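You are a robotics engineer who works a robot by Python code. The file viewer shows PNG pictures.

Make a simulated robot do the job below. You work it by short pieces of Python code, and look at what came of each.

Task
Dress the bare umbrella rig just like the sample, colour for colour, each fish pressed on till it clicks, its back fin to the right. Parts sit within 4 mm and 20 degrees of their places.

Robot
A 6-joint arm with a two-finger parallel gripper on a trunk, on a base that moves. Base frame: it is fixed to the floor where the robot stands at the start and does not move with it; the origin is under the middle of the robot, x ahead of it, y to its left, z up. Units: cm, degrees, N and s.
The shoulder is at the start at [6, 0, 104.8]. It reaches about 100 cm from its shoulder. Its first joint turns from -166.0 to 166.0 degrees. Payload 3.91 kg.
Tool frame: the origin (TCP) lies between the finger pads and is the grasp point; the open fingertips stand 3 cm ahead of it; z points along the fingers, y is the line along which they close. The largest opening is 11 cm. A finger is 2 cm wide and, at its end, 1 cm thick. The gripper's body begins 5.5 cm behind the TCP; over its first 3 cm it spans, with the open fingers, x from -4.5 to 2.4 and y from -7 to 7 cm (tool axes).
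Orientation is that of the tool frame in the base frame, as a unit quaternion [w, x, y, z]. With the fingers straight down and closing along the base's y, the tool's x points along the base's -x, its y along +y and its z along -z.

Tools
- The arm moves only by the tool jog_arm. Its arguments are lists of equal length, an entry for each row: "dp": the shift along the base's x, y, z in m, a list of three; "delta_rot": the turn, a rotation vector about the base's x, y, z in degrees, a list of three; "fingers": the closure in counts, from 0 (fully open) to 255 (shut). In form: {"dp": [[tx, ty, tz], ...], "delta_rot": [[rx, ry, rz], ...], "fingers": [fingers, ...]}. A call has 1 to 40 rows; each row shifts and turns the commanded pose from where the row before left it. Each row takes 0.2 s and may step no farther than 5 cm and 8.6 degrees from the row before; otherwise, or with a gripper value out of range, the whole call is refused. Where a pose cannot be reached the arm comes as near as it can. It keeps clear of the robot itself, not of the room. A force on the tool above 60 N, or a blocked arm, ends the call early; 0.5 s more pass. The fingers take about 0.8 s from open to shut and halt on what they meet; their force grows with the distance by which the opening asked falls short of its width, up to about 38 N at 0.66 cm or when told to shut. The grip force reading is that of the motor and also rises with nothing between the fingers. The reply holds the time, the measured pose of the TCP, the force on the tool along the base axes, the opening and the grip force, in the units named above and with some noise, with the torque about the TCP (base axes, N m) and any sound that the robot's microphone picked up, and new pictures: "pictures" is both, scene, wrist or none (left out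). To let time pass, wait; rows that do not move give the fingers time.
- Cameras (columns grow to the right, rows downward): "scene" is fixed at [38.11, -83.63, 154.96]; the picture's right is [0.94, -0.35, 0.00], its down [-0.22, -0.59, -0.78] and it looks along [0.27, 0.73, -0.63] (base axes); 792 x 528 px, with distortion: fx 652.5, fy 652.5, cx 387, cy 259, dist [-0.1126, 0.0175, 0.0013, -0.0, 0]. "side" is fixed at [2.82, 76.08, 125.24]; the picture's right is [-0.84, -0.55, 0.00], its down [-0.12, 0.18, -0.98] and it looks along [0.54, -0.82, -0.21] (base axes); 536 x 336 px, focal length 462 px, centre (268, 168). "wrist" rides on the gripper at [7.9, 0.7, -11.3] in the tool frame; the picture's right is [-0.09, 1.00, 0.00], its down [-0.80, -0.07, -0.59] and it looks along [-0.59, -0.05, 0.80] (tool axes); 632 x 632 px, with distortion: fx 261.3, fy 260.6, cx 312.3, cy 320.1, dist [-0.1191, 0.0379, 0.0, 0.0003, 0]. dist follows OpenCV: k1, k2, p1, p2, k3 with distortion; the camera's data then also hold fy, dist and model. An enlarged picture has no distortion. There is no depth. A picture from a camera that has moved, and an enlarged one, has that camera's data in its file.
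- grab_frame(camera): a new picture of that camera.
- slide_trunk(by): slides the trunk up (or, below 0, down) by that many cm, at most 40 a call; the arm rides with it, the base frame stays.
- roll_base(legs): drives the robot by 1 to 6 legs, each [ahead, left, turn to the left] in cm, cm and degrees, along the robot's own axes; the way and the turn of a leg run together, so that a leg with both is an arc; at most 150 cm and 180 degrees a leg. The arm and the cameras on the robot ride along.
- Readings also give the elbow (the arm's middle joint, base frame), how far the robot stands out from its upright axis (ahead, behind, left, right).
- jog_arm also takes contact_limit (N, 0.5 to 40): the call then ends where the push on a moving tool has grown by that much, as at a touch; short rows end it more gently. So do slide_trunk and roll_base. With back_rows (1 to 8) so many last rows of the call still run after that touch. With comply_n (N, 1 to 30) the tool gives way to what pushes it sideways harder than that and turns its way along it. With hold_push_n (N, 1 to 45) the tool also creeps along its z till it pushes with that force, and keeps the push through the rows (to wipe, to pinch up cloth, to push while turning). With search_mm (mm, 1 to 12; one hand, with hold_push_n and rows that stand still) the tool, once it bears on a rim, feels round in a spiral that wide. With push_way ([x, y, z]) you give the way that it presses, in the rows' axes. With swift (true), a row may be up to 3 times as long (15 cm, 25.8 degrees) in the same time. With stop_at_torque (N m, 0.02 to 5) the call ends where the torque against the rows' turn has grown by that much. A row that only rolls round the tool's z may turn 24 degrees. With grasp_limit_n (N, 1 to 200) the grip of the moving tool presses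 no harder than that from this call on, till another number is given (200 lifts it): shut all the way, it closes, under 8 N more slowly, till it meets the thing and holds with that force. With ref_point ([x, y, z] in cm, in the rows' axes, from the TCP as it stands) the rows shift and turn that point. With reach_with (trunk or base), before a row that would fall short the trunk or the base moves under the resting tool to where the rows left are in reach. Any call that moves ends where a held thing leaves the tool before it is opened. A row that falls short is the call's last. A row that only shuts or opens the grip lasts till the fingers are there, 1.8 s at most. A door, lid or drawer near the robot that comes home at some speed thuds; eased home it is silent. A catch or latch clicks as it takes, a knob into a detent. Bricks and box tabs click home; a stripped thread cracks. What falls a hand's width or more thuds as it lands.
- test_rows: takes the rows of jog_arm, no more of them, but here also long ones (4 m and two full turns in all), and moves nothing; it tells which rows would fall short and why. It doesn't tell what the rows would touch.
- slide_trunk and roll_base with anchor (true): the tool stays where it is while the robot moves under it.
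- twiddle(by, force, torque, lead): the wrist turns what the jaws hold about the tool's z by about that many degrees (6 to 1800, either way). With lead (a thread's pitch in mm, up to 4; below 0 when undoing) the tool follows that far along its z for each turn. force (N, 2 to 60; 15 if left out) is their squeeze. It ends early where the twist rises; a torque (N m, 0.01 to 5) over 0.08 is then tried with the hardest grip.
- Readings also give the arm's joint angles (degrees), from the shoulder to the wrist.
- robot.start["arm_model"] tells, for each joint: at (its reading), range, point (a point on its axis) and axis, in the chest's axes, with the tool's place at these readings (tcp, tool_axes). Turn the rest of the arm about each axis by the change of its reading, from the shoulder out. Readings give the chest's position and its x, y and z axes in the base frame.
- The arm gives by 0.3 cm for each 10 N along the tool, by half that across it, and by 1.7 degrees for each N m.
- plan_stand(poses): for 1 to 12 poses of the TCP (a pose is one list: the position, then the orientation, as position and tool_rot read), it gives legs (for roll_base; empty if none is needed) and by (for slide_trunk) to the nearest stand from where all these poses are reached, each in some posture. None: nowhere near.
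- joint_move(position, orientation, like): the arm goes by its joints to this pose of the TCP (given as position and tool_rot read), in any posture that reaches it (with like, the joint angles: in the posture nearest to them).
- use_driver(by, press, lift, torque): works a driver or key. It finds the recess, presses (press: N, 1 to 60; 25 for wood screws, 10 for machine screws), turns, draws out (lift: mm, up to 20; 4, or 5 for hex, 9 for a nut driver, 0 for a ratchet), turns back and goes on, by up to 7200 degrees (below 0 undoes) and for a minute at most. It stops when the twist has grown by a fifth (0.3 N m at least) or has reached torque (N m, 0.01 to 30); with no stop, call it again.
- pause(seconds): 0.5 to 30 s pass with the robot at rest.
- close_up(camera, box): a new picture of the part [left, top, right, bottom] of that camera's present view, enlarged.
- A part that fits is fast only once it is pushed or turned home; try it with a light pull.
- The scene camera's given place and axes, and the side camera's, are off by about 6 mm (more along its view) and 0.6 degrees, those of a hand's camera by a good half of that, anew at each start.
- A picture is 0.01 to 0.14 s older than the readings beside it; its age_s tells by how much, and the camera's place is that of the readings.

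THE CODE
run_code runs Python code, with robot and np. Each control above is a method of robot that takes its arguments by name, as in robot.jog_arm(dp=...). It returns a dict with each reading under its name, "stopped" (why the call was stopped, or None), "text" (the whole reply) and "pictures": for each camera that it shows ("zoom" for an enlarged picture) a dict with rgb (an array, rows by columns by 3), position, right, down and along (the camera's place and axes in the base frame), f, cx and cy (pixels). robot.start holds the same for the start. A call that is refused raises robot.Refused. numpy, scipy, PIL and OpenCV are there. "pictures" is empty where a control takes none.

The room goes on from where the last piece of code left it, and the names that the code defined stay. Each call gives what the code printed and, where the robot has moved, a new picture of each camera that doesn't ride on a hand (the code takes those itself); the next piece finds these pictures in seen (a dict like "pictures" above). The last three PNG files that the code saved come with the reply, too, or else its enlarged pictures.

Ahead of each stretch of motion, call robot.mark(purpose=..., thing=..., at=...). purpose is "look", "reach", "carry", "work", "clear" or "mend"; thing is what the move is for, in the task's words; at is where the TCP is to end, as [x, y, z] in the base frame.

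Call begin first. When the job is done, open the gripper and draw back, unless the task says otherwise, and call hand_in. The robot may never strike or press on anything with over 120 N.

Request:
begin()

```text
The code runs in /workdir/runs/start0.
time: 0.0
position: [20.14, 29.7, 123.9]
tool_rot: [0.0, -0.001, 1.0, 0.0]
contact_force: [-0.1, 0.2, -0.4]
torque: [-0.02, -0.01, -0.02]
gripper_width: 11.0
grip_force: 0.0
joint angles: [-75.9, 1.3, 0.0, 86.1, 0.0, 92.6, 75.9]
elbow: [4.94, -3.82, 147.88]
trunk travel left (down, up): [-46.3, 7.7]
robot x, y, heading: [-0.13, 0.14, -0.2]
stands out: [28.0, 28.0, 36.7, 28.0]
chest position: [-0.06, 0.05, 104.71]
chest axes: [[1.0, 0.0, 0.0003], [0.0, 1.0, -0.0006], [-0.0003, 0.0006, 1.0]]
at 0 s; pictures: scene, side
```

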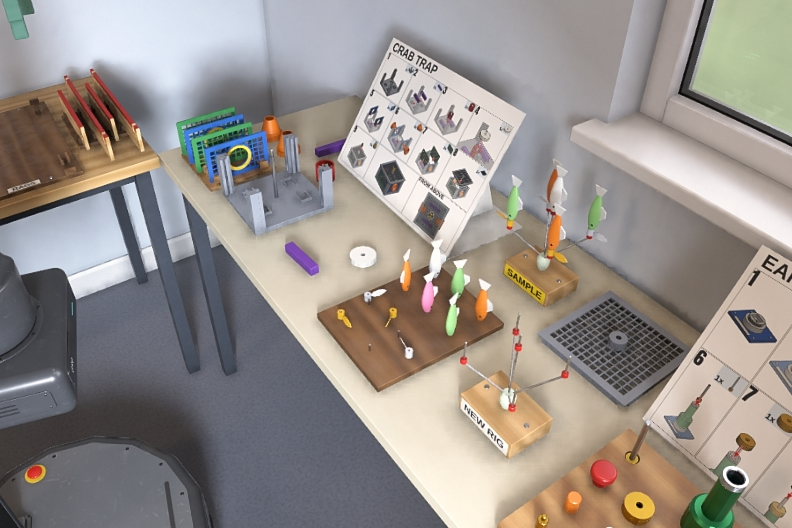

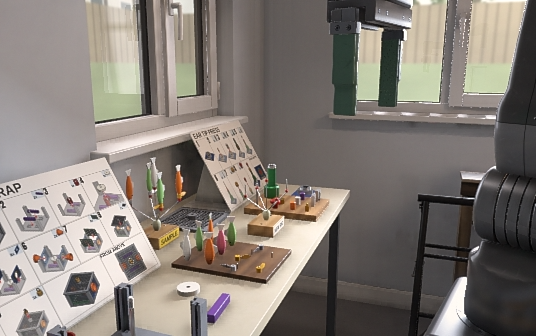

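```python
from PIL import Image
print(robot.start.keys())
print(robot.start['arm_model'])
def zoom(cam, box, name):
    r = robot.close_up(camera=cam, box=box)
    p = r['pictures']['zoom']
    Image.fromarray(p['rgb']).save(name)
    return p
z1=zoom('scene',[480,145,630,315],'z1.png')
z2=zoom('scene',[310,225,510,395],'z2.png')
z3=zoom('scene',[440,300,590,465],'z3.png')
print({k:v for k,v in z1.items() if k!='rgb'}, z1['rgb'].shape)
```

```text
dict_keys(['stopped', 'text', 'time', 'position', 'tool_rot', 'contact_force', 'torque', 'gripper_width', 'grip_force', 'joint angles', 'elbow', 'trunk travel left (down, up)', 'robot x, y, heading', 'stands out', 'chest position', 'chest axes', 'pictures', 'arm_model'])
{'at': [-75.95, 1.33, 0.0, 86.13, -0.01, 92.55, 75.95], 'range': [[-164.0, 164.0], [-84.0, 118.0], [0.0, 0.0], [2.0, 152.0], [-164.0, 164.0], [-115.0, 115.0], [-172.0, 172.0]], 'point': [[6.02, -0.05, -17.99], [6.03, -0.06, 0.01], [6.1, 0.22, 12.91], [5.07, -3.97, 43.11], [7.92, 7.41, 38.63], [20.17, 29.56, 39.73], [20.17, 29.56, 32.73]], 'axis': [[-0.0003, 0.0006, -1.0], [-0.9701, 0.2428, 0.0004], [0.0, 0.0, 0.0], [-0.9701, 0.2428, 0.0004], [0.2426, 0.9691, 0.0449], [-0.9701, 0.2428, 0.0003], [-0.0002, 0.0005, -1.0]], 'slides': [False, False, False, False, False, False, False], 'tcp': [20.16, 29.57, 19.23], 'tool_axes': [[-1.0, 0.0, 0.0002], [0.0, 1.0, 0.0005], [-0.0002, 0.0005, -1.0]]}
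{'position': array([ 38.11, -83.63, 154.96]), 'right': array([ 0.9358, -0.3526,  0.    ]), 'down': array([-0.2217, -0.5885, -0.7775]), 'along': array([ 0.2742,  0.7276, -0.6289]), 'f': 1972.8, 'cx': -119.9, 'cy': 351.9, 'age_s': 0.096} (524, 792, 3)
at 0 s; pictures: z1.png, z2.png, z3.png
```

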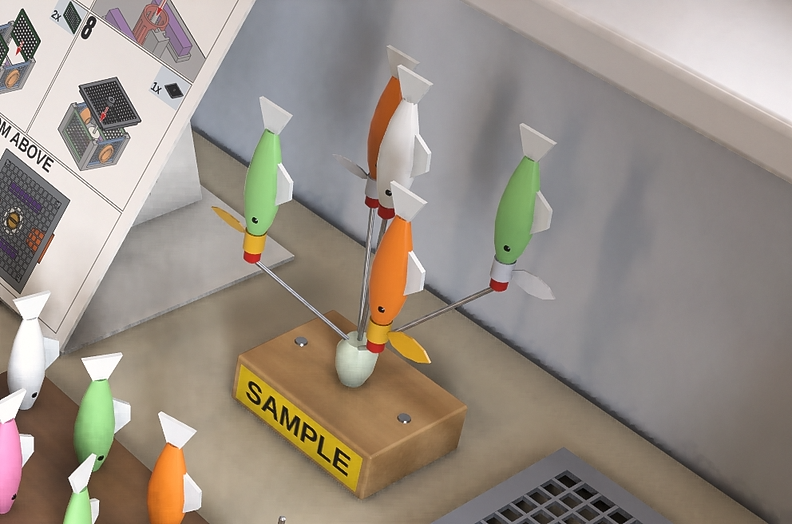

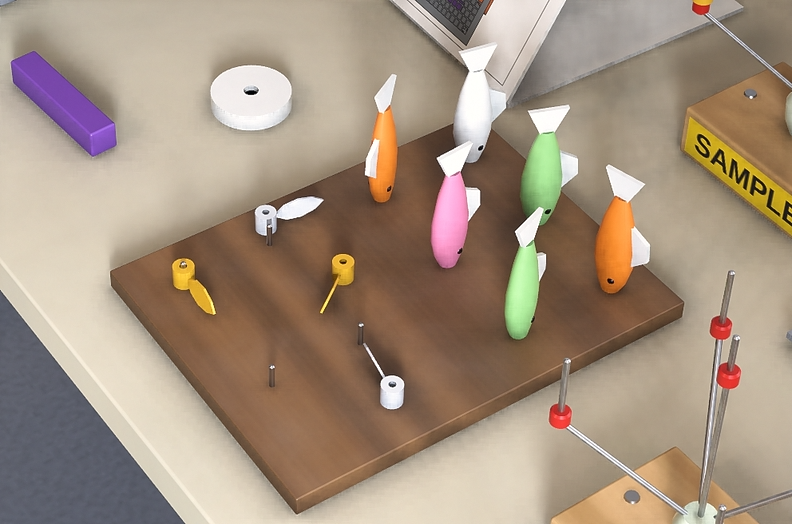

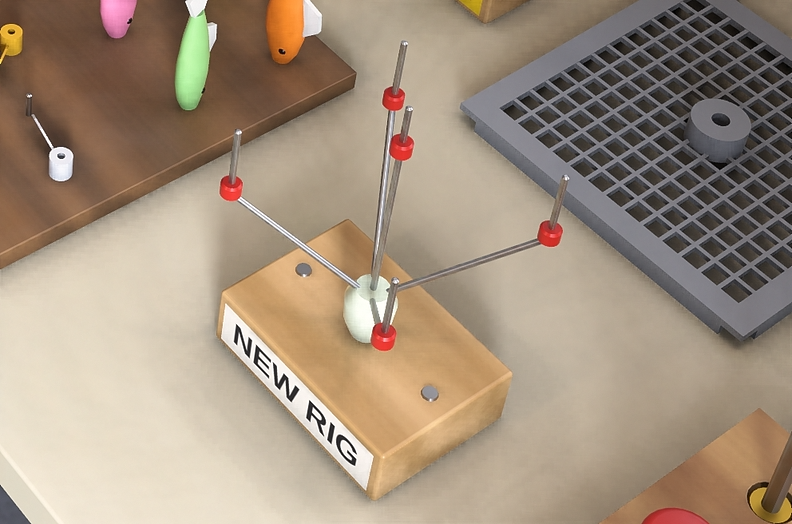

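```python
s1=zoom('side',[110,150,205,255],'s1.png')
s2=zoom('side',[170,205,295,290],'s2.png')
s3=zoom('side',[225,165,305,240],'s3.png')
print({k:v for k,v in s1.items() if k!='rgb'}, s1['rgb'].shape)
```

```text
{'position': array([  2.82,  76.08, 125.24]), 'right': array([-0.8366, -0.5478,  0.    ]), 'down': array([-0.1176,  0.1795, -0.9767]), 'along': array([ 0.5351, -0.8171, -0.2146]), 'f': 1477.0, 'cx': 621.6, 'cy': 57.6, 'age_s': 0.083} (336, 536, 3)
at 0 s; pictures: s1.png, s2.png, s3.png
```

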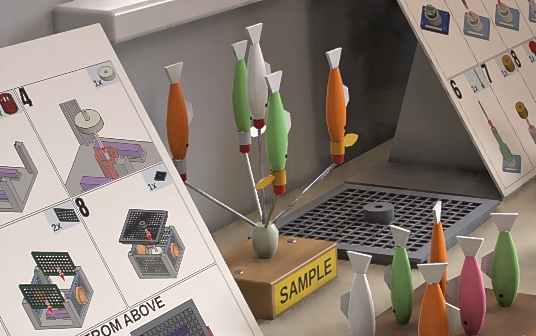

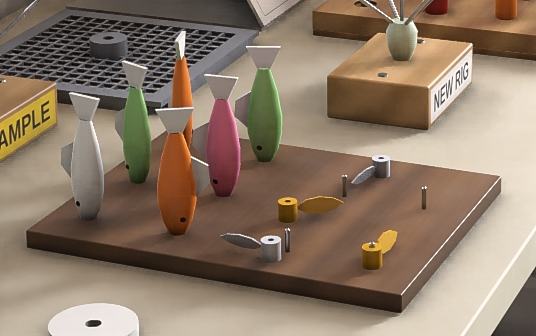

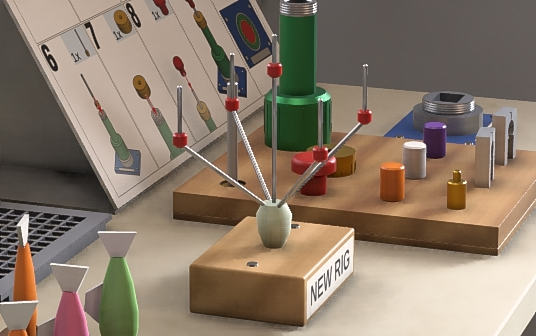

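```python
a=zoom('scene',[325,280,435,365],'a.png')
b=zoom('side',[212,245,282,282],'b.png')
c=zoom('scene',[495,195,615,275],'c.png')
```

```text
at 0 s; pictures: a.png, b.png, c.png
```

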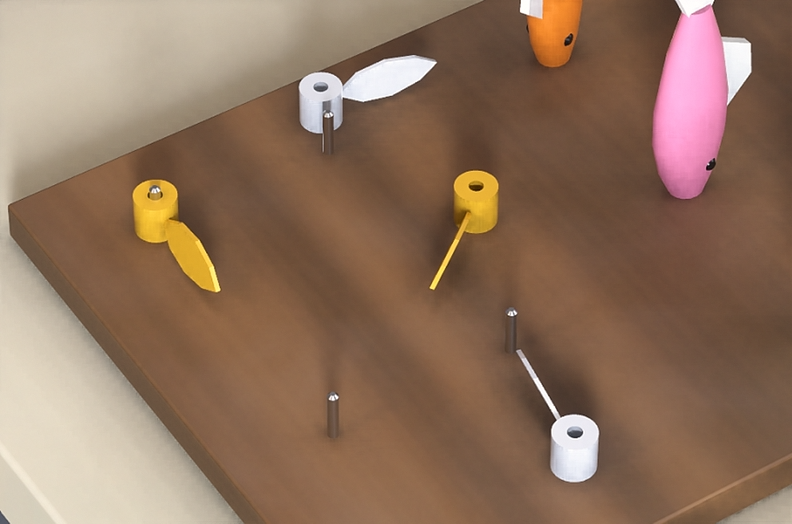

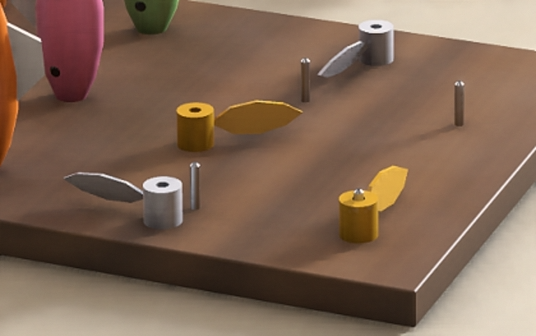

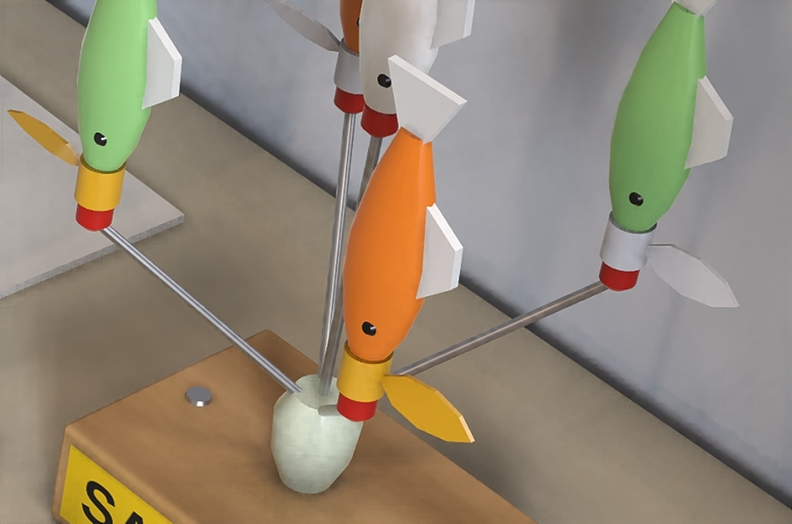

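```python
import cv2
np.set_printoptions(precision=2, suppress=True)
def ray(p,u,v):
    if p.get('dist') is not None:
        K=np.array([[p['f'],0,p['cx']],[0,p.get('fy',p['f']),p['cy']],[0,0,1.]])
        xy=cv2.undistortPointsIter(np.array([[[u,v]]],float),K,np.array(p['dist'],float),None,None,(3,100,1e-9))[0,0]
    else:
        xy=np.array([(u-p['cx'])/p['f'],(v-p['cy'])/p['f']])
    d=np.array(p['right'])*xy[0]+np.array(p['down'])*xy[1]+np.array(p['along'])
    return np.array(p['position'],float), d/np.linalg.norm(d)
def tri(obs):
    A=np.zeros((3,3));B=np.zeros(3);rs=[ray(*o) for o in obs]
    for o,d in rs:
        M=np.eye(3)-np.outer(d,d);A+=M;B+=M@o
    X=np.linalg.solve(A,B)
    return X,[round(float(np.linalg.norm(np.cross(X-o,d))),2) for o,d in rs]
def onz(p,u,v,z):
    o,d=ray(p,u,v);return o+d*(z-o[2])/d[2]
def proj(p,X):
    X=np.array(X,float)-p['position']
    x=X@p['right']/(X@p['along']);y=X@p['down']/(X@p['along'])
    if p.get('dist') is not None:
        k1,k2,p1,p2,k3=p['dist'];r2=x*x+y*y;s=1+k1*r2+k2*r2*r2+k3*r2**3
        x,y=x*s+2*p1*x*y+p2*(r2+2*x*x),y*s+p1*(r2+2*y*y)+2*p2*x*y
    return np.array([p['cx']+p['f']*x,p['cy']+p.get('fy',p['f'])*y]).T
pts={
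'FLtip':[(z3,238,130),(s3,320,97)],
'FRtip':[(z3,395,279),(s3,365,65)],
'BLtip':[(z3,404,42),(s3,179,86)],
'BRtip':[(z3,566,176),(s3,232,54)],
'Ctip':[(z3,409,107),(s3,274,35)],
'FLbead':[(z3,231,188),(s3,320,153)],
'FRbead':[(z3,383,336),(s3,365,116)],
'BLbead':[(z3,393,98),(s3,180,140)],
'BRbead':[(z3,550,234),(s3,233,104)],
'Cbead':[(z3,402,147),(s3,274,70)],
'g1':[(a,155,192),(b,358,199)],
'g2':[(a,476,186),(b,195,109)],
'sv1':[(a,320,87),(b,162,184)],
'sv2':[(a,575,432),(b,376,26)],
'p1':[(a,328,113),(b,194,164)],
'p2':[(a,511,310),(b,305,59)],
'p3':[(a,333,395),(b,459,82)],
'corner':[(a,9,205),(b,416,291)],
'sFL':[(z1,252,257),(s1,279,189)],
'sFR':[(z1,376,346),(s1,338,159)],
'sBL':[(z1,372,202),(s1,180,177)],
'sBR':[(z1,499,286),(s1,244,148)],
'sC':[(z1,386,213),(s1,259,123)],
}
for k,o in pts.items(): print(k,*tri(o))
```

```text
FLtip [ 69.53 -30.66  92.01] [0.31, 0.31]
FRtip [ 71.89 -40.09  91.83] [0.31, 0.31]
BLtip [ 78.89 -28.35  91.93] [0.23, 0.23]
BRtip [ 81.26 -37.81  91.84] [0.23, 0.23]
Ctip [ 75.41 -34.21  94.62] [0.24, 0.24]
FLbead [ 69.51 -30.66  88.36] [0.31, 0.31]
FRbead [ 71.84 -40.1   88.28] [0.32, 0.32]
BLbead [ 78.85 -28.33  88.35] [0.22, 0.22]
BRbead [ 81.2  -37.85  88.27] [0.26, 0.26]
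Cbead [ 75.42 -34.23  92.24] [0.25, 0.25]
g1 [59.12 -6.37 79.46] [0.26, 0.26]
g2 [67.42 -9.18 79.41] [0.26, 0.26]
sv1 [64.74 -3.92 79.47] [0.26, 0.26]
sv2 [ 66.61 -18.48  79.3 ] [0.31, 0.31]
p1 [64.51 -5.26 79.69] [0.26, 0.26]
p2 [ 66.53 -14.12  79.62] [0.29, 0.29]
p3 [ 61.16 -15.33  79.6 ] [0.33, 0.33]
corner [55.55 -4.21 78.26] [0.29, 0.29]
sFL [90.15 -5.94 88.46] [0.15, 0.15]
sFR [ 92.54 -15.33  88.33] [0.16, 0.16]
sBL [99.47 -3.62 88.51] [0.16, 0.16]
sBR [101.92 -13.07  88.37] [0.22, 0.22]
sC [96.   -9.53 92.42] [0.15, 0.15]
at 0 s; pictures: none, as the robot has not moved
```

```python
sc=robot.start['pictures']['scene']; sd=robot.start['pictures']['side']
print({k:v for k,v in sc.items() if k!='rgb'})
for uv in [(160,152),(300,330),(455,520)]: print('edge',onz(sc,*uv,77))
for uv in [(193,370),(228,373)]: print('leg',onz(sc,*uv,0))
for z in (10,20,30):
    print(z,[onz(sc,*uv,z) for uv in [(100,437),(160,450),(200,500),(20,465)]])
print('own base',[onz(sc,*uv,25) for uv in [(68,270),(76,385)]])
f1=zoom('scene',[390,235,470,320],'f1.png')
f2=zoom('scene',[425,255,505,342],'f2.png')
f3=zoom('side',[178,212,242,268],'f3.png')
```

```text
{'position': array([ 38.11, -83.63, 154.96]), 'right': array([ 0.94, -0.35,  0.  ]), 'down': array([-0.22, -0.59, -0.78]), 'along': array([ 0.27,  0.73, -0.63]), 'f': 652.5, 'cx': 387.0, 'cy': 259.0, 'fy': 652.5, 'dist': array([-0.11,  0.02,  0.  , -0.  ,  0.  ]), 'model': 'radial', 'age_s': 0.096}
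edge [34.98 64.91 77.  ]
edge [51.75 -6.02 77.  ]
edge [ 61.47 -46.48  77.  ]
leg [28.8  65.18  0.  ]
leg [39.09 60.13  0.  ]
10 [array([ 1.78, 39.94, 10.  ]), array([17.03, 30.28, 10.  ]), array([24.86, 11.97, 10.  ]), array([-19.39,  37.63,  10.  ])]
20 [array([ 4.28, 31.41, 20.  ]), array([18.49, 22.42, 20.  ]), array([25.77,  5.38, 20.  ]), array([-15.42,  29.26,  20.  ])]
30 [array([ 6.79, 22.89, 30.  ]), array([19.94, 14.56, 30.  ]), array([26.68, -1.22, 30.  ]), array([-11.45,  20.9 ,  30.  ])]
own base [array([-2.35, 97.48, 25.  ]), array([ 0.03, 46.42, 25.  ])]
at 0 s; pictures: f1.png, f2.png, f3.png
```

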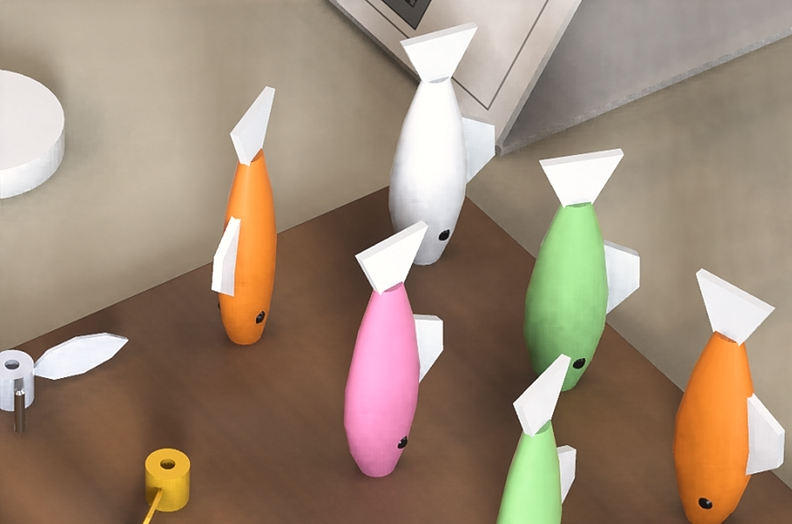

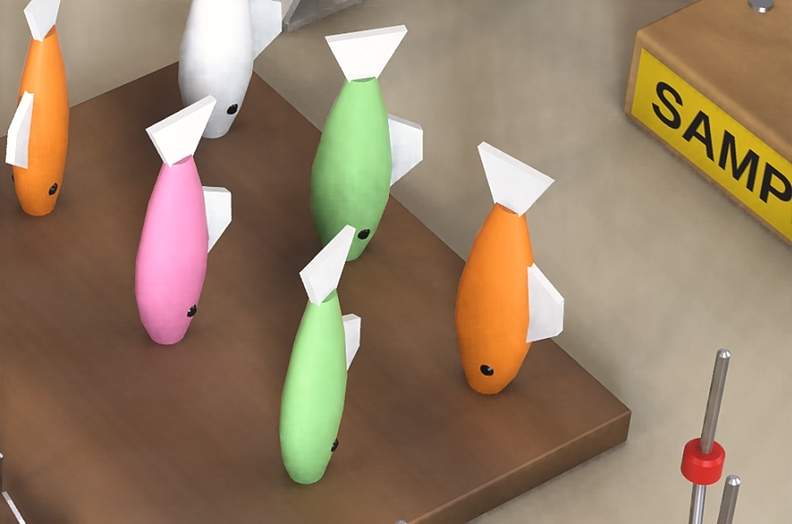

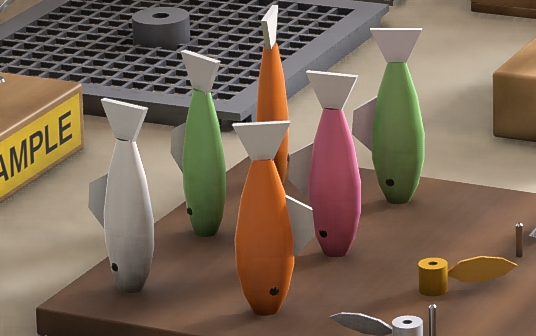

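```python
r=robot.grab_frame(camera='wrist'); w0=r['pictures']['wrist']; Image.fromarray(w0['rgb']).save('w0.png')
print({k:v for k,v in w0.items() if k!='rgb'}); print(r.keys()); print(r['text'])
g=zoom('side',[310,0,430,125],'g.png')
h=zoom('scene',[0,230,300,528],'h.png')
```

```text
{'position': array([ 12.11,  30.48, 135.13]), 'right': array([ 0.09,  1.  , -0.  ]), 'down': array([ 0.8 , -0.07,  0.6 ]), 'along': array([ 0.59, -0.05, -0.8 ]), 'f': 261.3, 'cx': 312.3, 'cy': 320.1, 'fy': 260.6, 'dist': array([-0.12,  0.04,  0.  ,  0.  ,  0.  ]), 'model': 'radial', 'age_s': 0.05}
dict_keys(['stopped', 'text', 'taken', 'pictures'])
taken
at 0 s; pictures: w0.png, g.png, h.png
```

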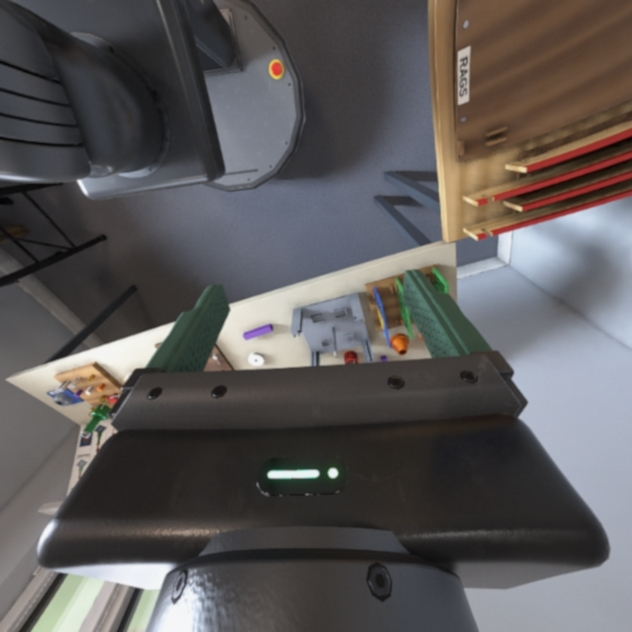

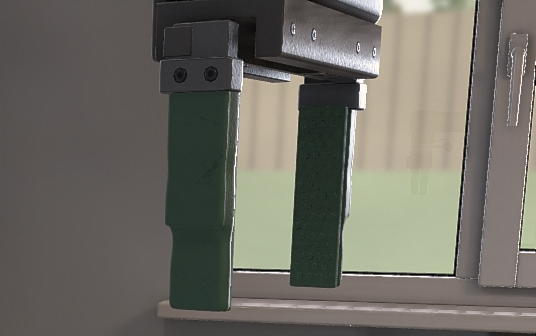

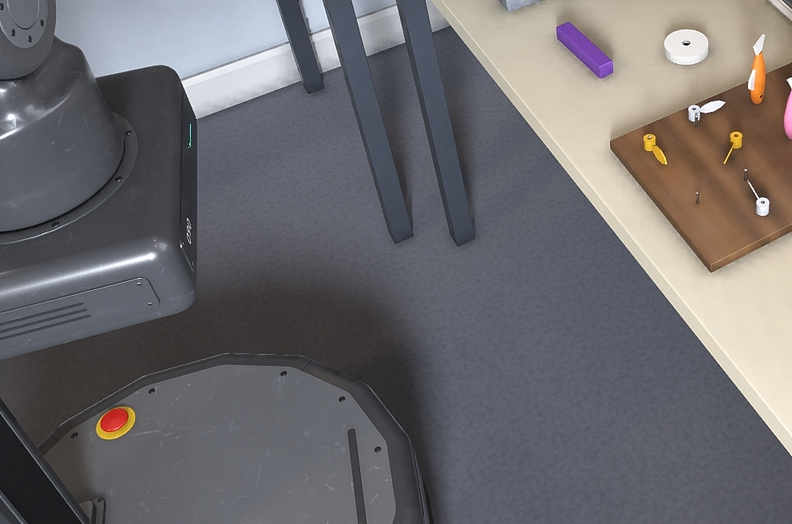

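```python
print('rack foot',onz(w0,105,237,0),'table leg',onz(w0,135,288,0))
tails={
'O1':([(f1,233,132),(f3,289,122)],[(f1,270,88),(f3,233,124)]),
'W':([(f1,402,43),(f3,146,107)],[(f1,475,24),(f3,102,99)]),
'P':([(f1,358,257),(f3,357,75)],[(f1,425,222),(f3,307,71)]),
'G1':([(f1,540,162),(f3,220,63)],[(f1,622,151),(f3,183,51)]),
'G2':([(f1,516,404),(f3,422,29)],[(f1,567,356),(f3,370,29)]),
'O2':([(f1,698,271),(f3,265,15)],[(f1,772,307),(f3,275,6)]),
}
for k,(A,B) in tails.items():
    A,ea=tri(A);B,eb=tri(B);d=B-A
    print(k,(A+B)/2,'w',np.linalg.norm(d).round(2),'ang',np.degrees(np.arctan2(d[1],d[0])).round(1),ea,eb)
bl={'g1':[(a,217,291),(b,405,168)],'g2':[(a,432,289),(b,302,113)],'sv1':[(a,436,62),(b,65,177)],'sv2':[(a,519,351),(b,319,74)]}
for k,o in bl.items():
    X,e=tri(o);d=X-tri(pts[k])[0];print(k,X,d,np.linalg.norm(d[:2]).round(2),np.degrees(np.arctan2(d[1],d[0])).round(1),e)
sb={'sFL':[(z1,212,207),(s1,256,188)],'sFR':[(z1,430,362),(s1,357,135)],'sBR':[(z1,555,298),(s1,257,129)]}
for k,o in sb.items():
    X,e=tri(o);d=X-tri(pts[k])[0];print(k,X,d,np.linalg.norm(d[:2]).round(2),np.degrees(np.arctan2(d[1],d[0])).round(1),e)
c1=zoom('scene',[535,185,580,225],'c1.png')
c2=zoom('side',[122,190,190,222],'c2.png')
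c3=zoom('scene',[485,355,535,420],'c3.png')
```

```text
rack foot [ 44.65 -87.73   0.  ] table leg [ 77.61 -85.65   0.  ]
O1 [71.87 -3.72 86.35] w 2.21 ang 40.6 [0.15, 0.15] [0.15, 0.15]
W [78.06 -2.41 86.37] w 2.31 ang 3.5 [0.13, 0.13] [0.11, 0.11]
P [ 73.34 -10.05  86.29] w 2.3 ang 16.9 [0.2, 0.2] [0.16, 0.16]
G1 [79.48 -8.71 86.27] w 2.36 ang -7.4 [0.09, 0.09] [0.13, 0.13]
G2 [ 74.78 -16.34  86.19] w 2.32 ang 31.1 [0.22, 0.22] [0.2, 0.2]
O2 [ 80.93 -15.04  86.31] w 2.21 ang -59.0 [0.26, 0.26] [0.13, 0.13]
g1 [ 59.74 -10.01  78.91] [ 0.62 -3.64 -0.55] 3.69 -80.3 [0.34, 0.34]
g2 [ 65.12 -11.92  78.83] [-2.3  -2.74 -0.58] 3.58 -130.0 [0.28, 0.28]
sv1 [68.33 -3.58 78.97] [ 3.59  0.34 -0.51] 3.6 5.4 [0.22, 0.22]
sv2 [ 66.48 -14.87  78.83] [-0.12  3.6  -0.47] 3.61 91.9 [0.3, 0.3]
sFL [89.19 -2.48 89.74] [-0.95  3.46  1.28] 3.59 105.4 [0.01, 0.01]
sFR [ 93.44 -18.79  89.6 ] [ 0.9  -3.45  1.27] 3.57 -75.3 [0.16, 0.16]
sBR [103.32 -16.02  89.26] [ 1.4  -2.95  0.9 ] 3.27 -64.7 [0.22, 0.22]
at 0 s; pictures: c1.png, c2.png, c3.png
```

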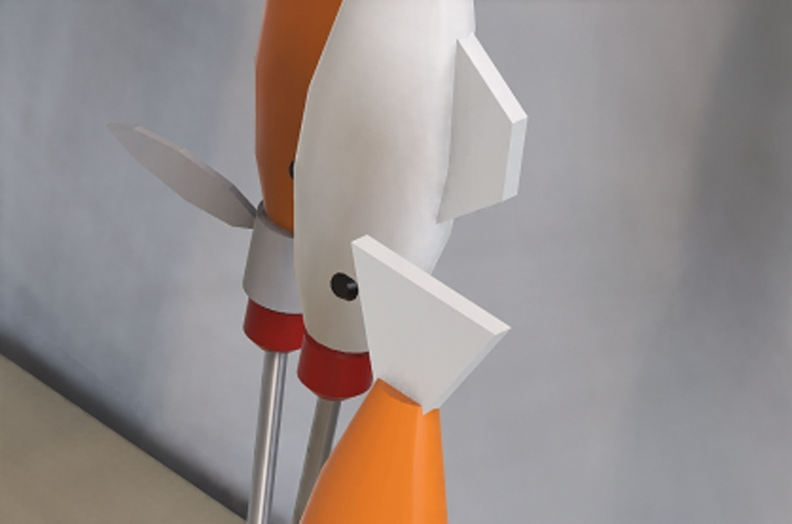

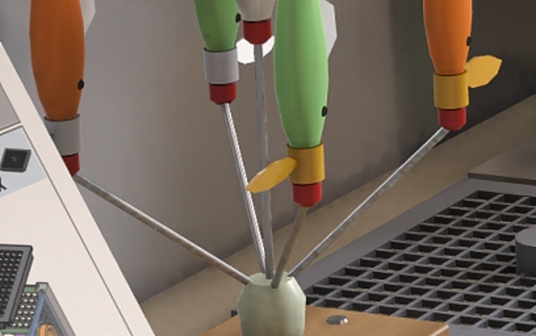

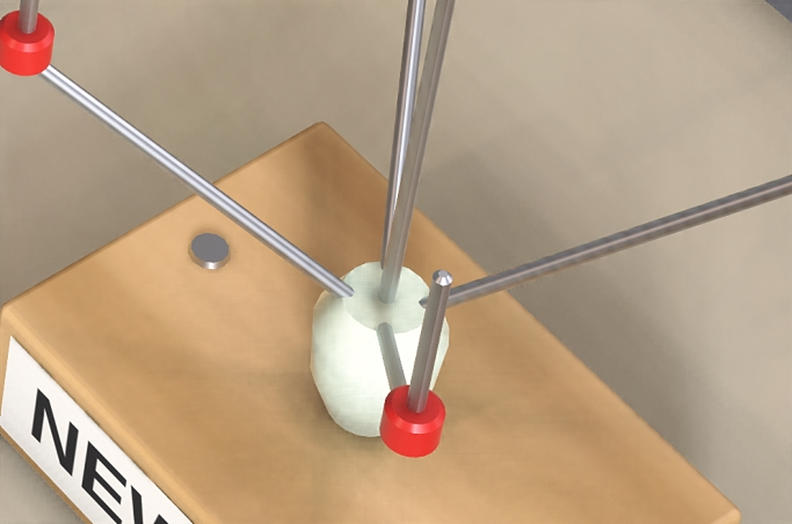

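```python
from scipy.spatial.transform import Rotation as Rot
np.set_printoptions(precision=3, suppress=True)
for i in range(4):
    p=robot.grab_frame(camera='wrist')['pictures']['wrist']; print(p['position'],p['right'],p['down'],p['along'])
print(robot.start['position'],robot.start['tool_rot'])
wl=zoom('wrist',[140,270,246,376],'wl.png'); wr=zoom('wrist',[390,255,496,361],'wr.png')
print({k:v for k,v in wl.items() if k!='rgb'},wl['rgb'].shape)
print({k:v for k,v in wr.items() if k!='rgb'})
P=np.array(robot.start['position'])
for p,sy in((wl,-1),(wr,1)):
    for dx in(-1,1):
        for dy in (5.5,6.5): print(sy,dx,dy,proj(p,P+[dx,sy*dy,-3]))
```

```text
[ 12.11  30.48 135.13] [ 0.087  0.996 -0.   ] [ 0.8   -0.07   0.596] [ 0.594 -0.052 -0.803]
[ 12.11  30.48 135.13] [ 0.087  0.996 -0.   ] [ 0.8   -0.07   0.596] [ 0.594 -0.052 -0.803]
[ 12.11  30.48 135.13] [ 0.087  0.996 -0.   ] [ 0.8   -0.07   0.596] [ 0.594 -0.052 -0.803]
[ 12.11  30.48 135.13] [ 0.087  0.996 -0.   ] [ 0.8   -0.07   0.596] [ 0.594 -0.052 -0.803]
[20.14, 29.7, 123.9] [0.0, -0.001, 1.0, 0.0]
{'position': array([ 12.11,  30.48, 135.13]), 'right': array([ 0.087,  0.996, -0.   ]), 'down': array([ 0.8  , -0.07 ,  0.596]), 'along': array([ 0.594, -0.052, -0.803]), 'f': 1432.1, 'cx': 998.0, 'cy': 299.1, 'age_s': 0.05} (632, 632, 3)
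{'position': array([ 12.11,  30.48, 135.13]), 'right': array([ 0.087,  0.996, -0.   ]), 'down': array([ 0.8  , -0.07 ,  0.596]), 'along': array([ 0.594, -0.052, -0.803]), 'f': 1413.6, 'cx': -424.6, 'cy': 386.1, 'age_s': 0.05}
-1 -1 5.5 [491.051  82.198]
-1 -1 6.5 [403.446  89.196]
-1 1 5.5 [540.854 231.124]
-1 1 6.5 [459.155 237.186]
1 -1 5.5 [64.942 92.928]
1 -1 6.5 [158.613  85.446]
1 1 5.5 [ 44.765 250.696]
1 1 6.5 [131.63  244.251]
at 0 s; pictures: wl.png, wr.png
```

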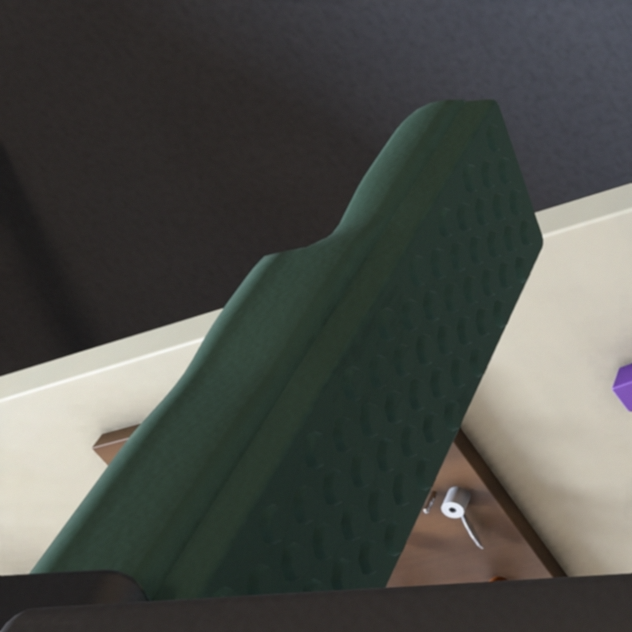

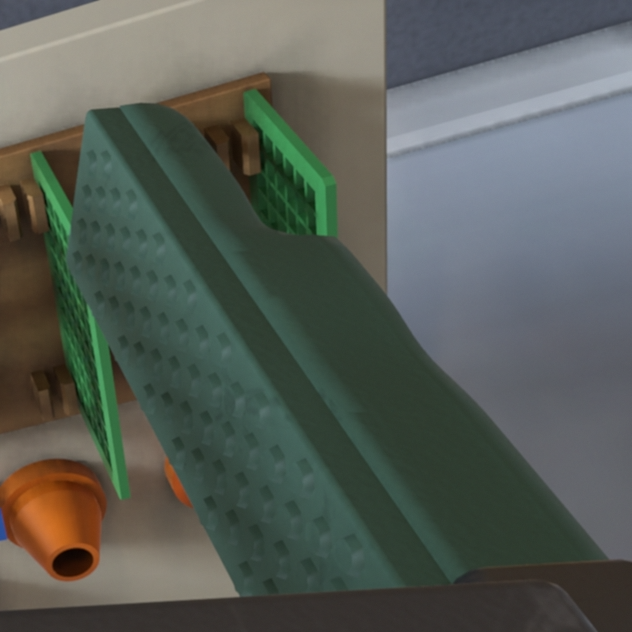

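```python
R0=Rot.from_matrix(np.array([[-1,0,0],[0,1,0],[0,0,-1.]]))
def Rof(psi): return Rot.from_euler('z',psi,degrees=True)*R0
def q_of(R): x,y,z,w=R.as_quat(); return [w,x,y,z]
def R_q(q): return Rot.from_quat([q[1],q[2],q[3],q[0]])
poses=[[59.1,-6.4,81.5]+q_of(Rof(-80)),[81.3,-37.8,104]+q_of(Rof(-76)),[81.3,-37.8,92]+q_of(Rof(-116)),[78,-2.4,83]+q_of(Rof(3)),[78,-2.4,105]+q_of(Rof(3)),[71.9,-3.7,83]+q_of(Rof(-139)),[67.4,-9.2,81.5]+q_of(Rof(50)),[75.4,-34.2,108]+q_of(Rof(-76))]
print(robot.plan_stand(poses=[[float(v) for v in p] for p in poses])['text'])
```

```text
legs: [[22.5, -7.5, 0.0]]
by: 0.0
at 0 s; pictures: scene, side
```

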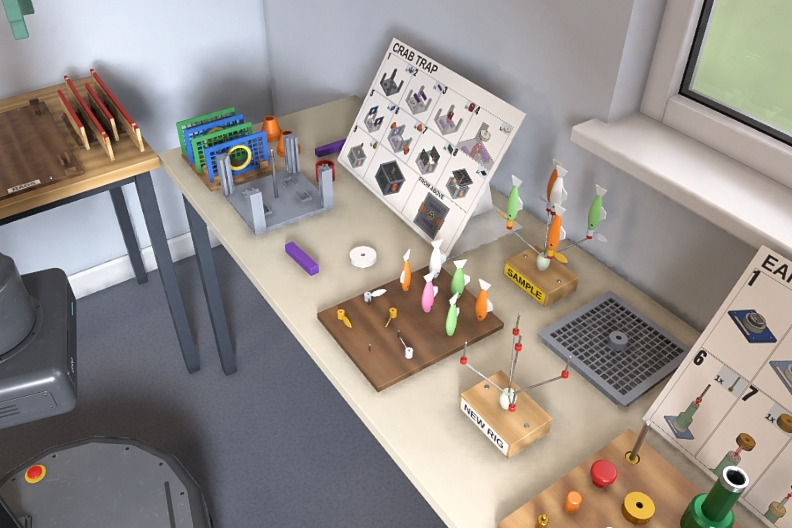

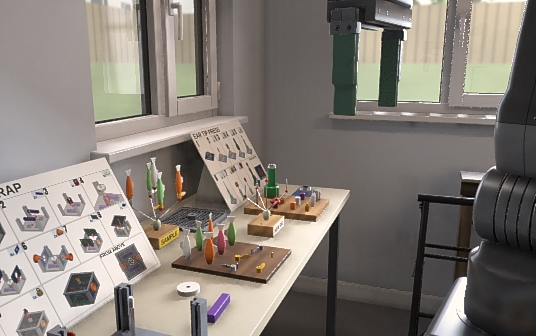

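```python
robot.mark(purpose='reach',thing='gold spinner blade',at=[41.1,9.7,123.9])
r=robot.roll_base(legs=[[21,-20,0]]); print(r['text'])
last=r
w1=robot.grab_frame(camera='wrist')['pictures']['wrist']; Image.fromarray(w1['rgb']).save('w1.png')
```

```text
time: 2.1
position: [41.17, 10.08, 123.83]
tool_rot: [0.0, -0.002, 1.0, 0.0]
contact_force: [-0.9, 0.6, 0.0]
torque: [0.01, -0.05, 0.02]
gripper_width: 11.0
grip_force: 0.0
joint angles: [-75.9, 1.3, 0.0, 86.2, 0.0, 92.5, 75.9]
elbow: [26.08, -23.7, 147.71]
trunk travel left (down, up): [-46.3, 7.7]
robot x, y, heading: [21.49, -19.9, 0.3]
stands out: [28.0, 28.0, 36.7, 28.0]
chest position: [21.04, -19.73, 104.83]
chest axes: [[1.0, 0.0049, 0.0006], [-0.0049, 1.0, -0.0009], [-0.0007, 0.0009, 1.0]]
at 2 s; pictures: scene, side, w1.png
```

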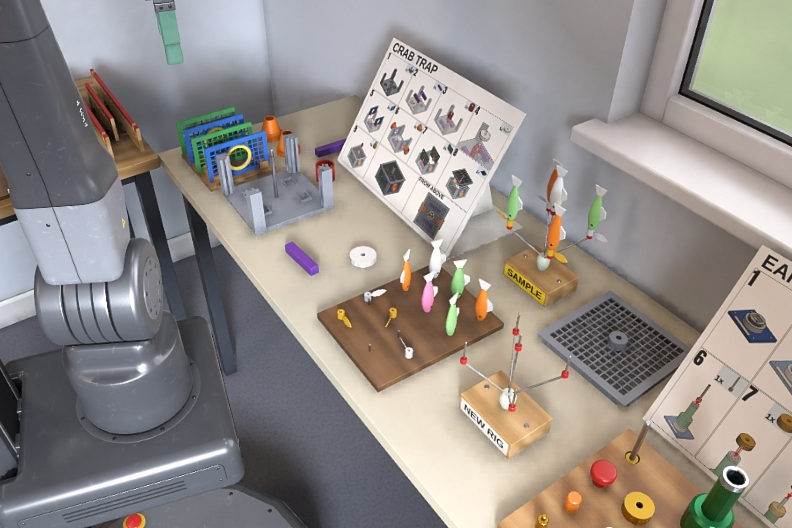

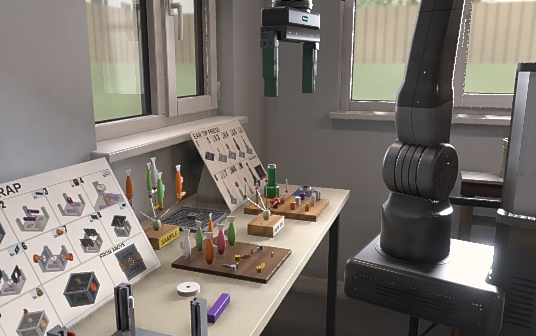

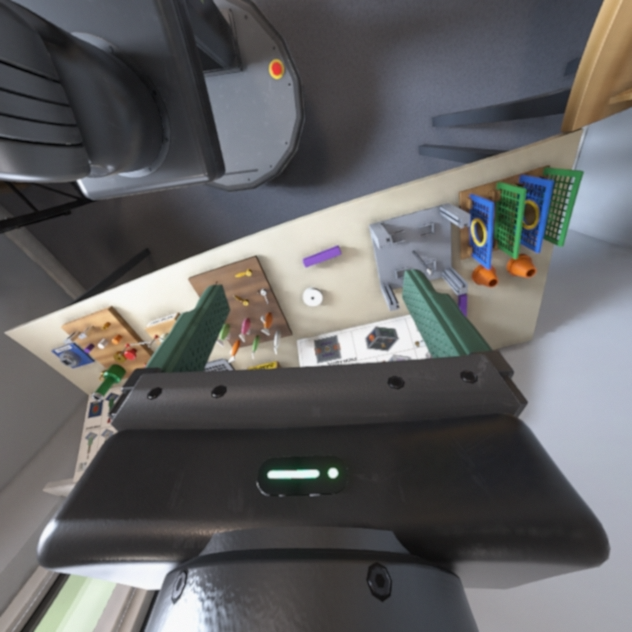

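```python
w1z=zoom('wrist',[190,250,300,360],'w1z.png'); w1z['st']=last
gs=zoom('scene',[130,0,220,75],'gs.png'); gd=zoom('side',[250,30,330,105],'gd.png'); st1=last
cmdP=np.array(last['position'],float); cmdR=R_q(last['tool_rot']); cmdF=0
def cnt(w): return int(round(255*(1-w/11)))
def psi_of(R): 
    m=R.as_matrix(); return np.degrees(np.arctan2(-m[1,0],-m[0,0]))
def show(r):
    R=R_q(r['tool_rot'])
    print('t',r['time'],'pos',r['position'],'cmd',cmdP,'psi %.1f'%psi_of(R),'z',R.as_matrix()[:,2],'F',r['contact_force'],'w',r['gripper_width'],'gf',r['grip_force'],'stop',r['stopped'])
    print('   j',r['joint angles'],[l for l in r['text'].split('\n') if not l.startswith(('time','position','tool_rot','contact_force:','torque','gripper_w','grip_f','joint','elbow','trunk','robot x','stands','chest'))])
def plan(way,dpsi=0,f=None,step=3.5,rot_span=(0,1),f_span=(0,1),nmin=2,round_r=2.0):
    """smooth rows through way points from the commanded pose"""
    W=[cmdP]+[np.array(w,float) for w in way]
    P=[W[0]]
    for i in range(1,len(W)-1):
        a_=W[i-1]-W[i];b_=W[i+1]-W[i];ra=min(round_r,np.linalg.norm(a_)/2);rb=min(round_r,np.linalg.norm(b_)/2)
        A=W[i]+a_/np.linalg.norm(a_)*ra;B=W[i]+b_/np.linalg.norm(b_)*rb
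        for t in np.linspace(0,1,9): P.append((1-t)**2*A+2*t*(1-t)*W[i]+t*t*B)
    P.append(W[-1]);P=np.array(P)
    s=np.r_[0,np.cumsum(np.linalg.norm(np.diff(P,axis=0),axis=1))];L=s[-1]
    for n in range(nmin,41):
        v=np.minimum(1,np.minimum(np.arange(n)+.7,n-np.arange(n)-.3)/3);u=np.r_[0,np.cumsum(v)]/v.sum()
        Q=np.array([np.interp(u*L,s,P[:,k]) for k in range(3)]).T
        ang=dpsi*np.clip((u-rot_span[0])/(rot_span[1]-rot_span[0]),0,1)
        if np.linalg.norm(np.diff(Q,axis=0),axis=1).max()<=step and np.abs(np.diff(ang)).max()<=8.3: break
    f=cmdF if f is None else f
    F=[int(round(cmdF+(f-cmdF)*np.clip((x-f_span[0])/(f_span[1]-f_span[0]),0,1))) for x in u[1:]]
    return dict(dp=(np.diff(Q,axis=0)/100).tolist(),delta_rot=[[0,0,float(x)] for x in np.diff(ang)],fingers=F)
def run(rows,**kw):
    global cmdP,cmdR,cmdF,last
    r=robot.jog_arm(**rows,**kw)
    cmdP=cmdP+100*np.sum(rows['dp'],axis=0)
    for d in rows['delta_rot']: cmdR=Rot.from_rotvec(d,degrees=True)*cmdR
    cmdF=rows['fingers'][-1]; last=r; show(r)
    if r['stopped'] or 'hold_push_n' in kw or 'comply_n' in kw: cmdP=np.array(r['position'],float)
    return r
def wrist(name=None):
    p=robot.grab_frame(camera='wrist')['pictures']['wrist'];p['st']=last
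    if name: Image.fromarray(p['rgb']).save(name)
    return p
def zat(cam,X,half,name):
    p={'scene':sc,'side':sd}.get(cam) or wrist()
    u,v=proj(p,X);H,Wd=p['rgb'].shape[:2];hv=half*H/Wd
    u=np.clip(u,half,Wd-half);v=np.clip(v,hv,H-hv)
    q=robot.close_up(camera=cam,box=[int(u-half),int(v-hv),int(u+half),int(v+hv)])['pictures']['zoom']
    if name: Image.fromarray(q['rgb']).save(name)
    q['st']=last;q['cam']=cam;return q
rows=plan([[59.1,-6.4,96],[59.1,-6.4,87]],dpsi=-80-psi_of(cmdR),f=cnt(3),step=4.5,rot_span=(0,.85),f_span=(.2,.8),round_r=5)
print(robot.test_rows(**rows)['text'])
robot.mark(purpose='reach',thing='gold spinner blade',at=[59.1,-6.4,81.6])
run(rows)
w2=wrist('w2.png'); w2a=zat('wrist',[59.1,-6.4,80.5],53,'w2a.png'); w2b=zat('wrist',[66,-6.4,79.5],53,'w2b.png')
```

```text
every row is in reach
t 5.7 pos [59.17, -6.39, 87.25] cmd [59.1 -6.4 87. ] psi -79.9 z [ 0.  0. -1.] F [-0.1, 0.7, -0.4] w 3.03 gf 0.1 stop None
   j [-33.1, 37.3, 0.0, 115.6, 0.0, 27.1, 113.1] []
at 6 s; pictures: scene, side, w2.png, w2a.png, w2b.png
```

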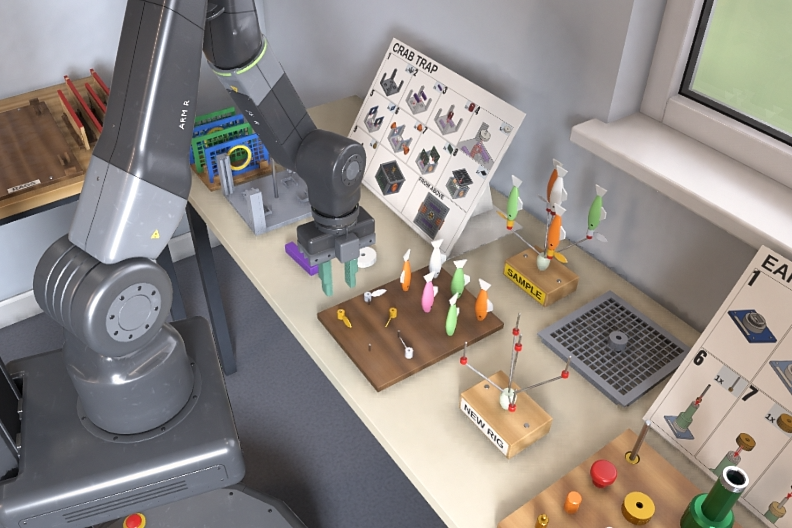

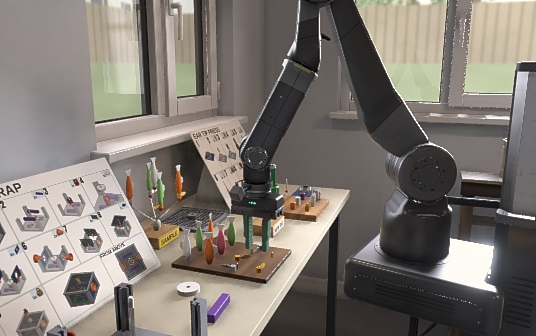

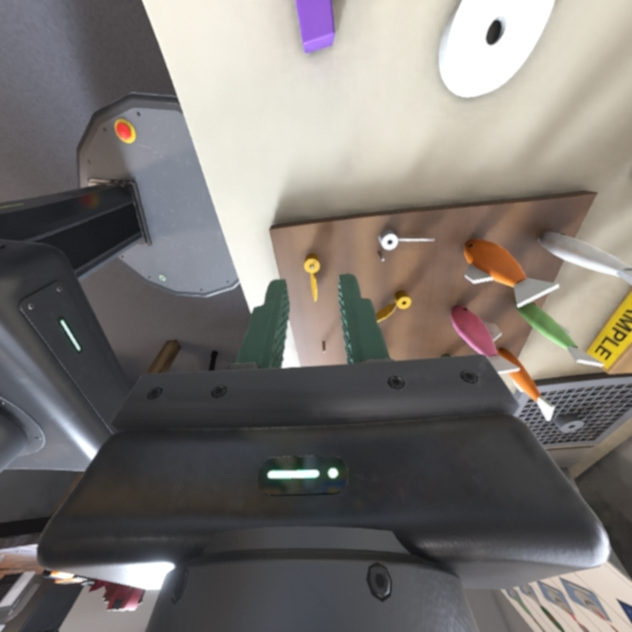

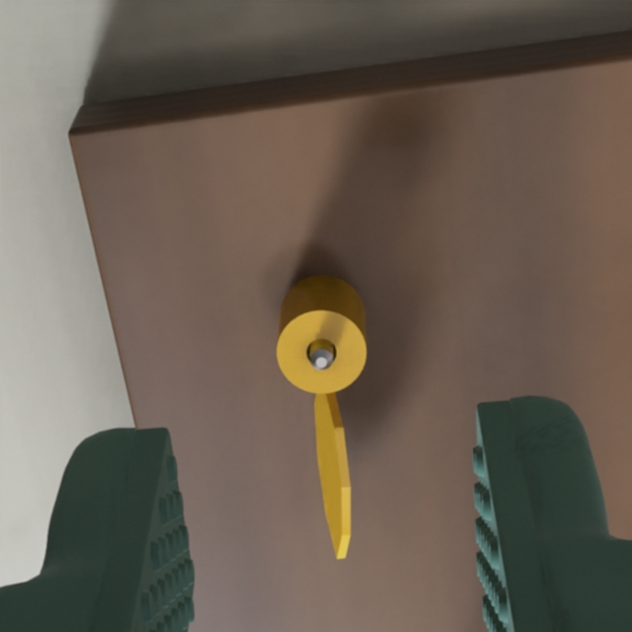

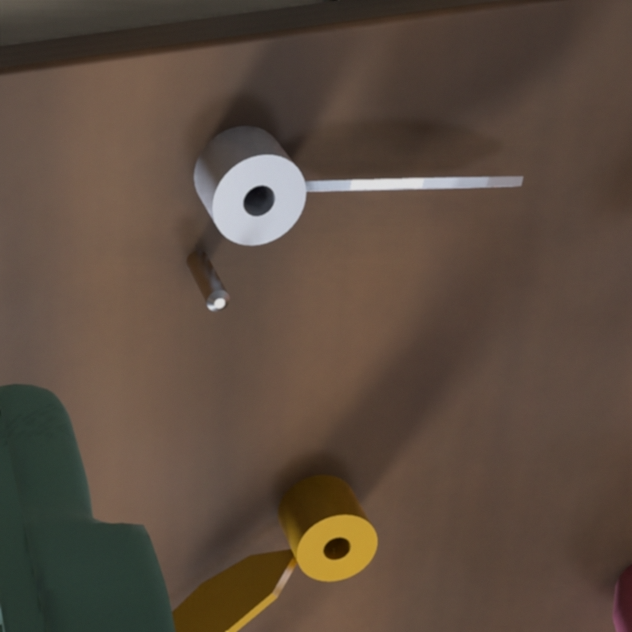

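```python
st2=last
e1=zat('scene',[59.1,-6.4,82.5],66,'e1.png'); e2=zat('side',[59.1,-6.4,82.5],45,'e2.png'); e3=zat('wrist',[59.1,-6.4,83.5],53,'e3.png')
```

```text
at 6 s; pictures: e1.png, e2.png, e3.png
```

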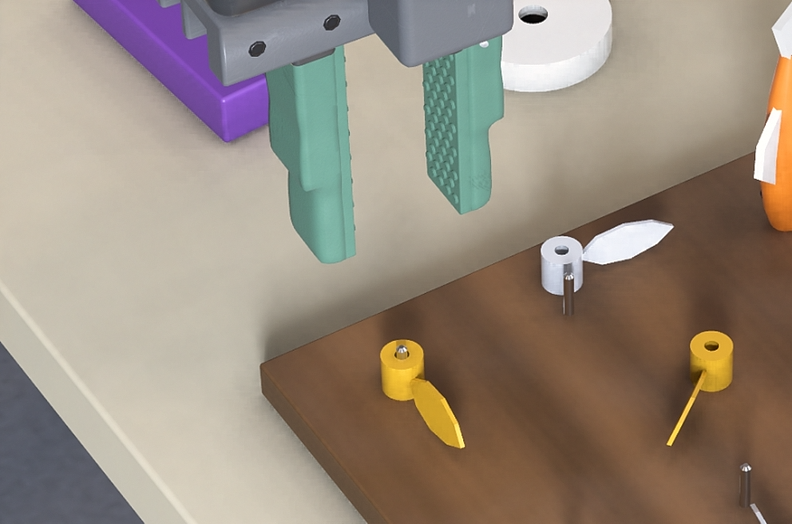

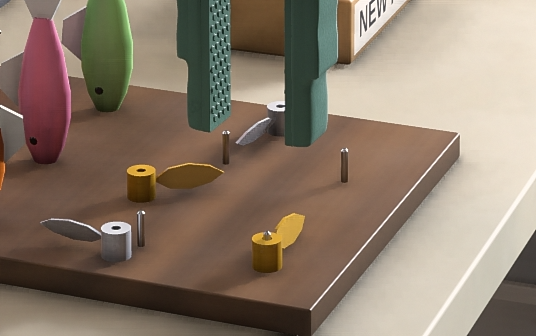

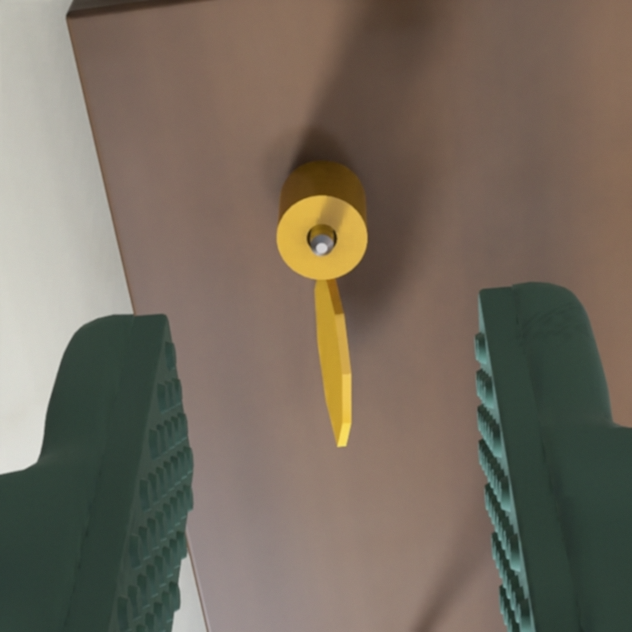

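```python
for n,p in (('w1z',w1z),('gs',gs),('gd',gd)): Image.fromarray(p['rgb']).save(n+'_.png')
```

```text
at 6 s; pictures: w1z_.png, gs_.png, gd_.png
```

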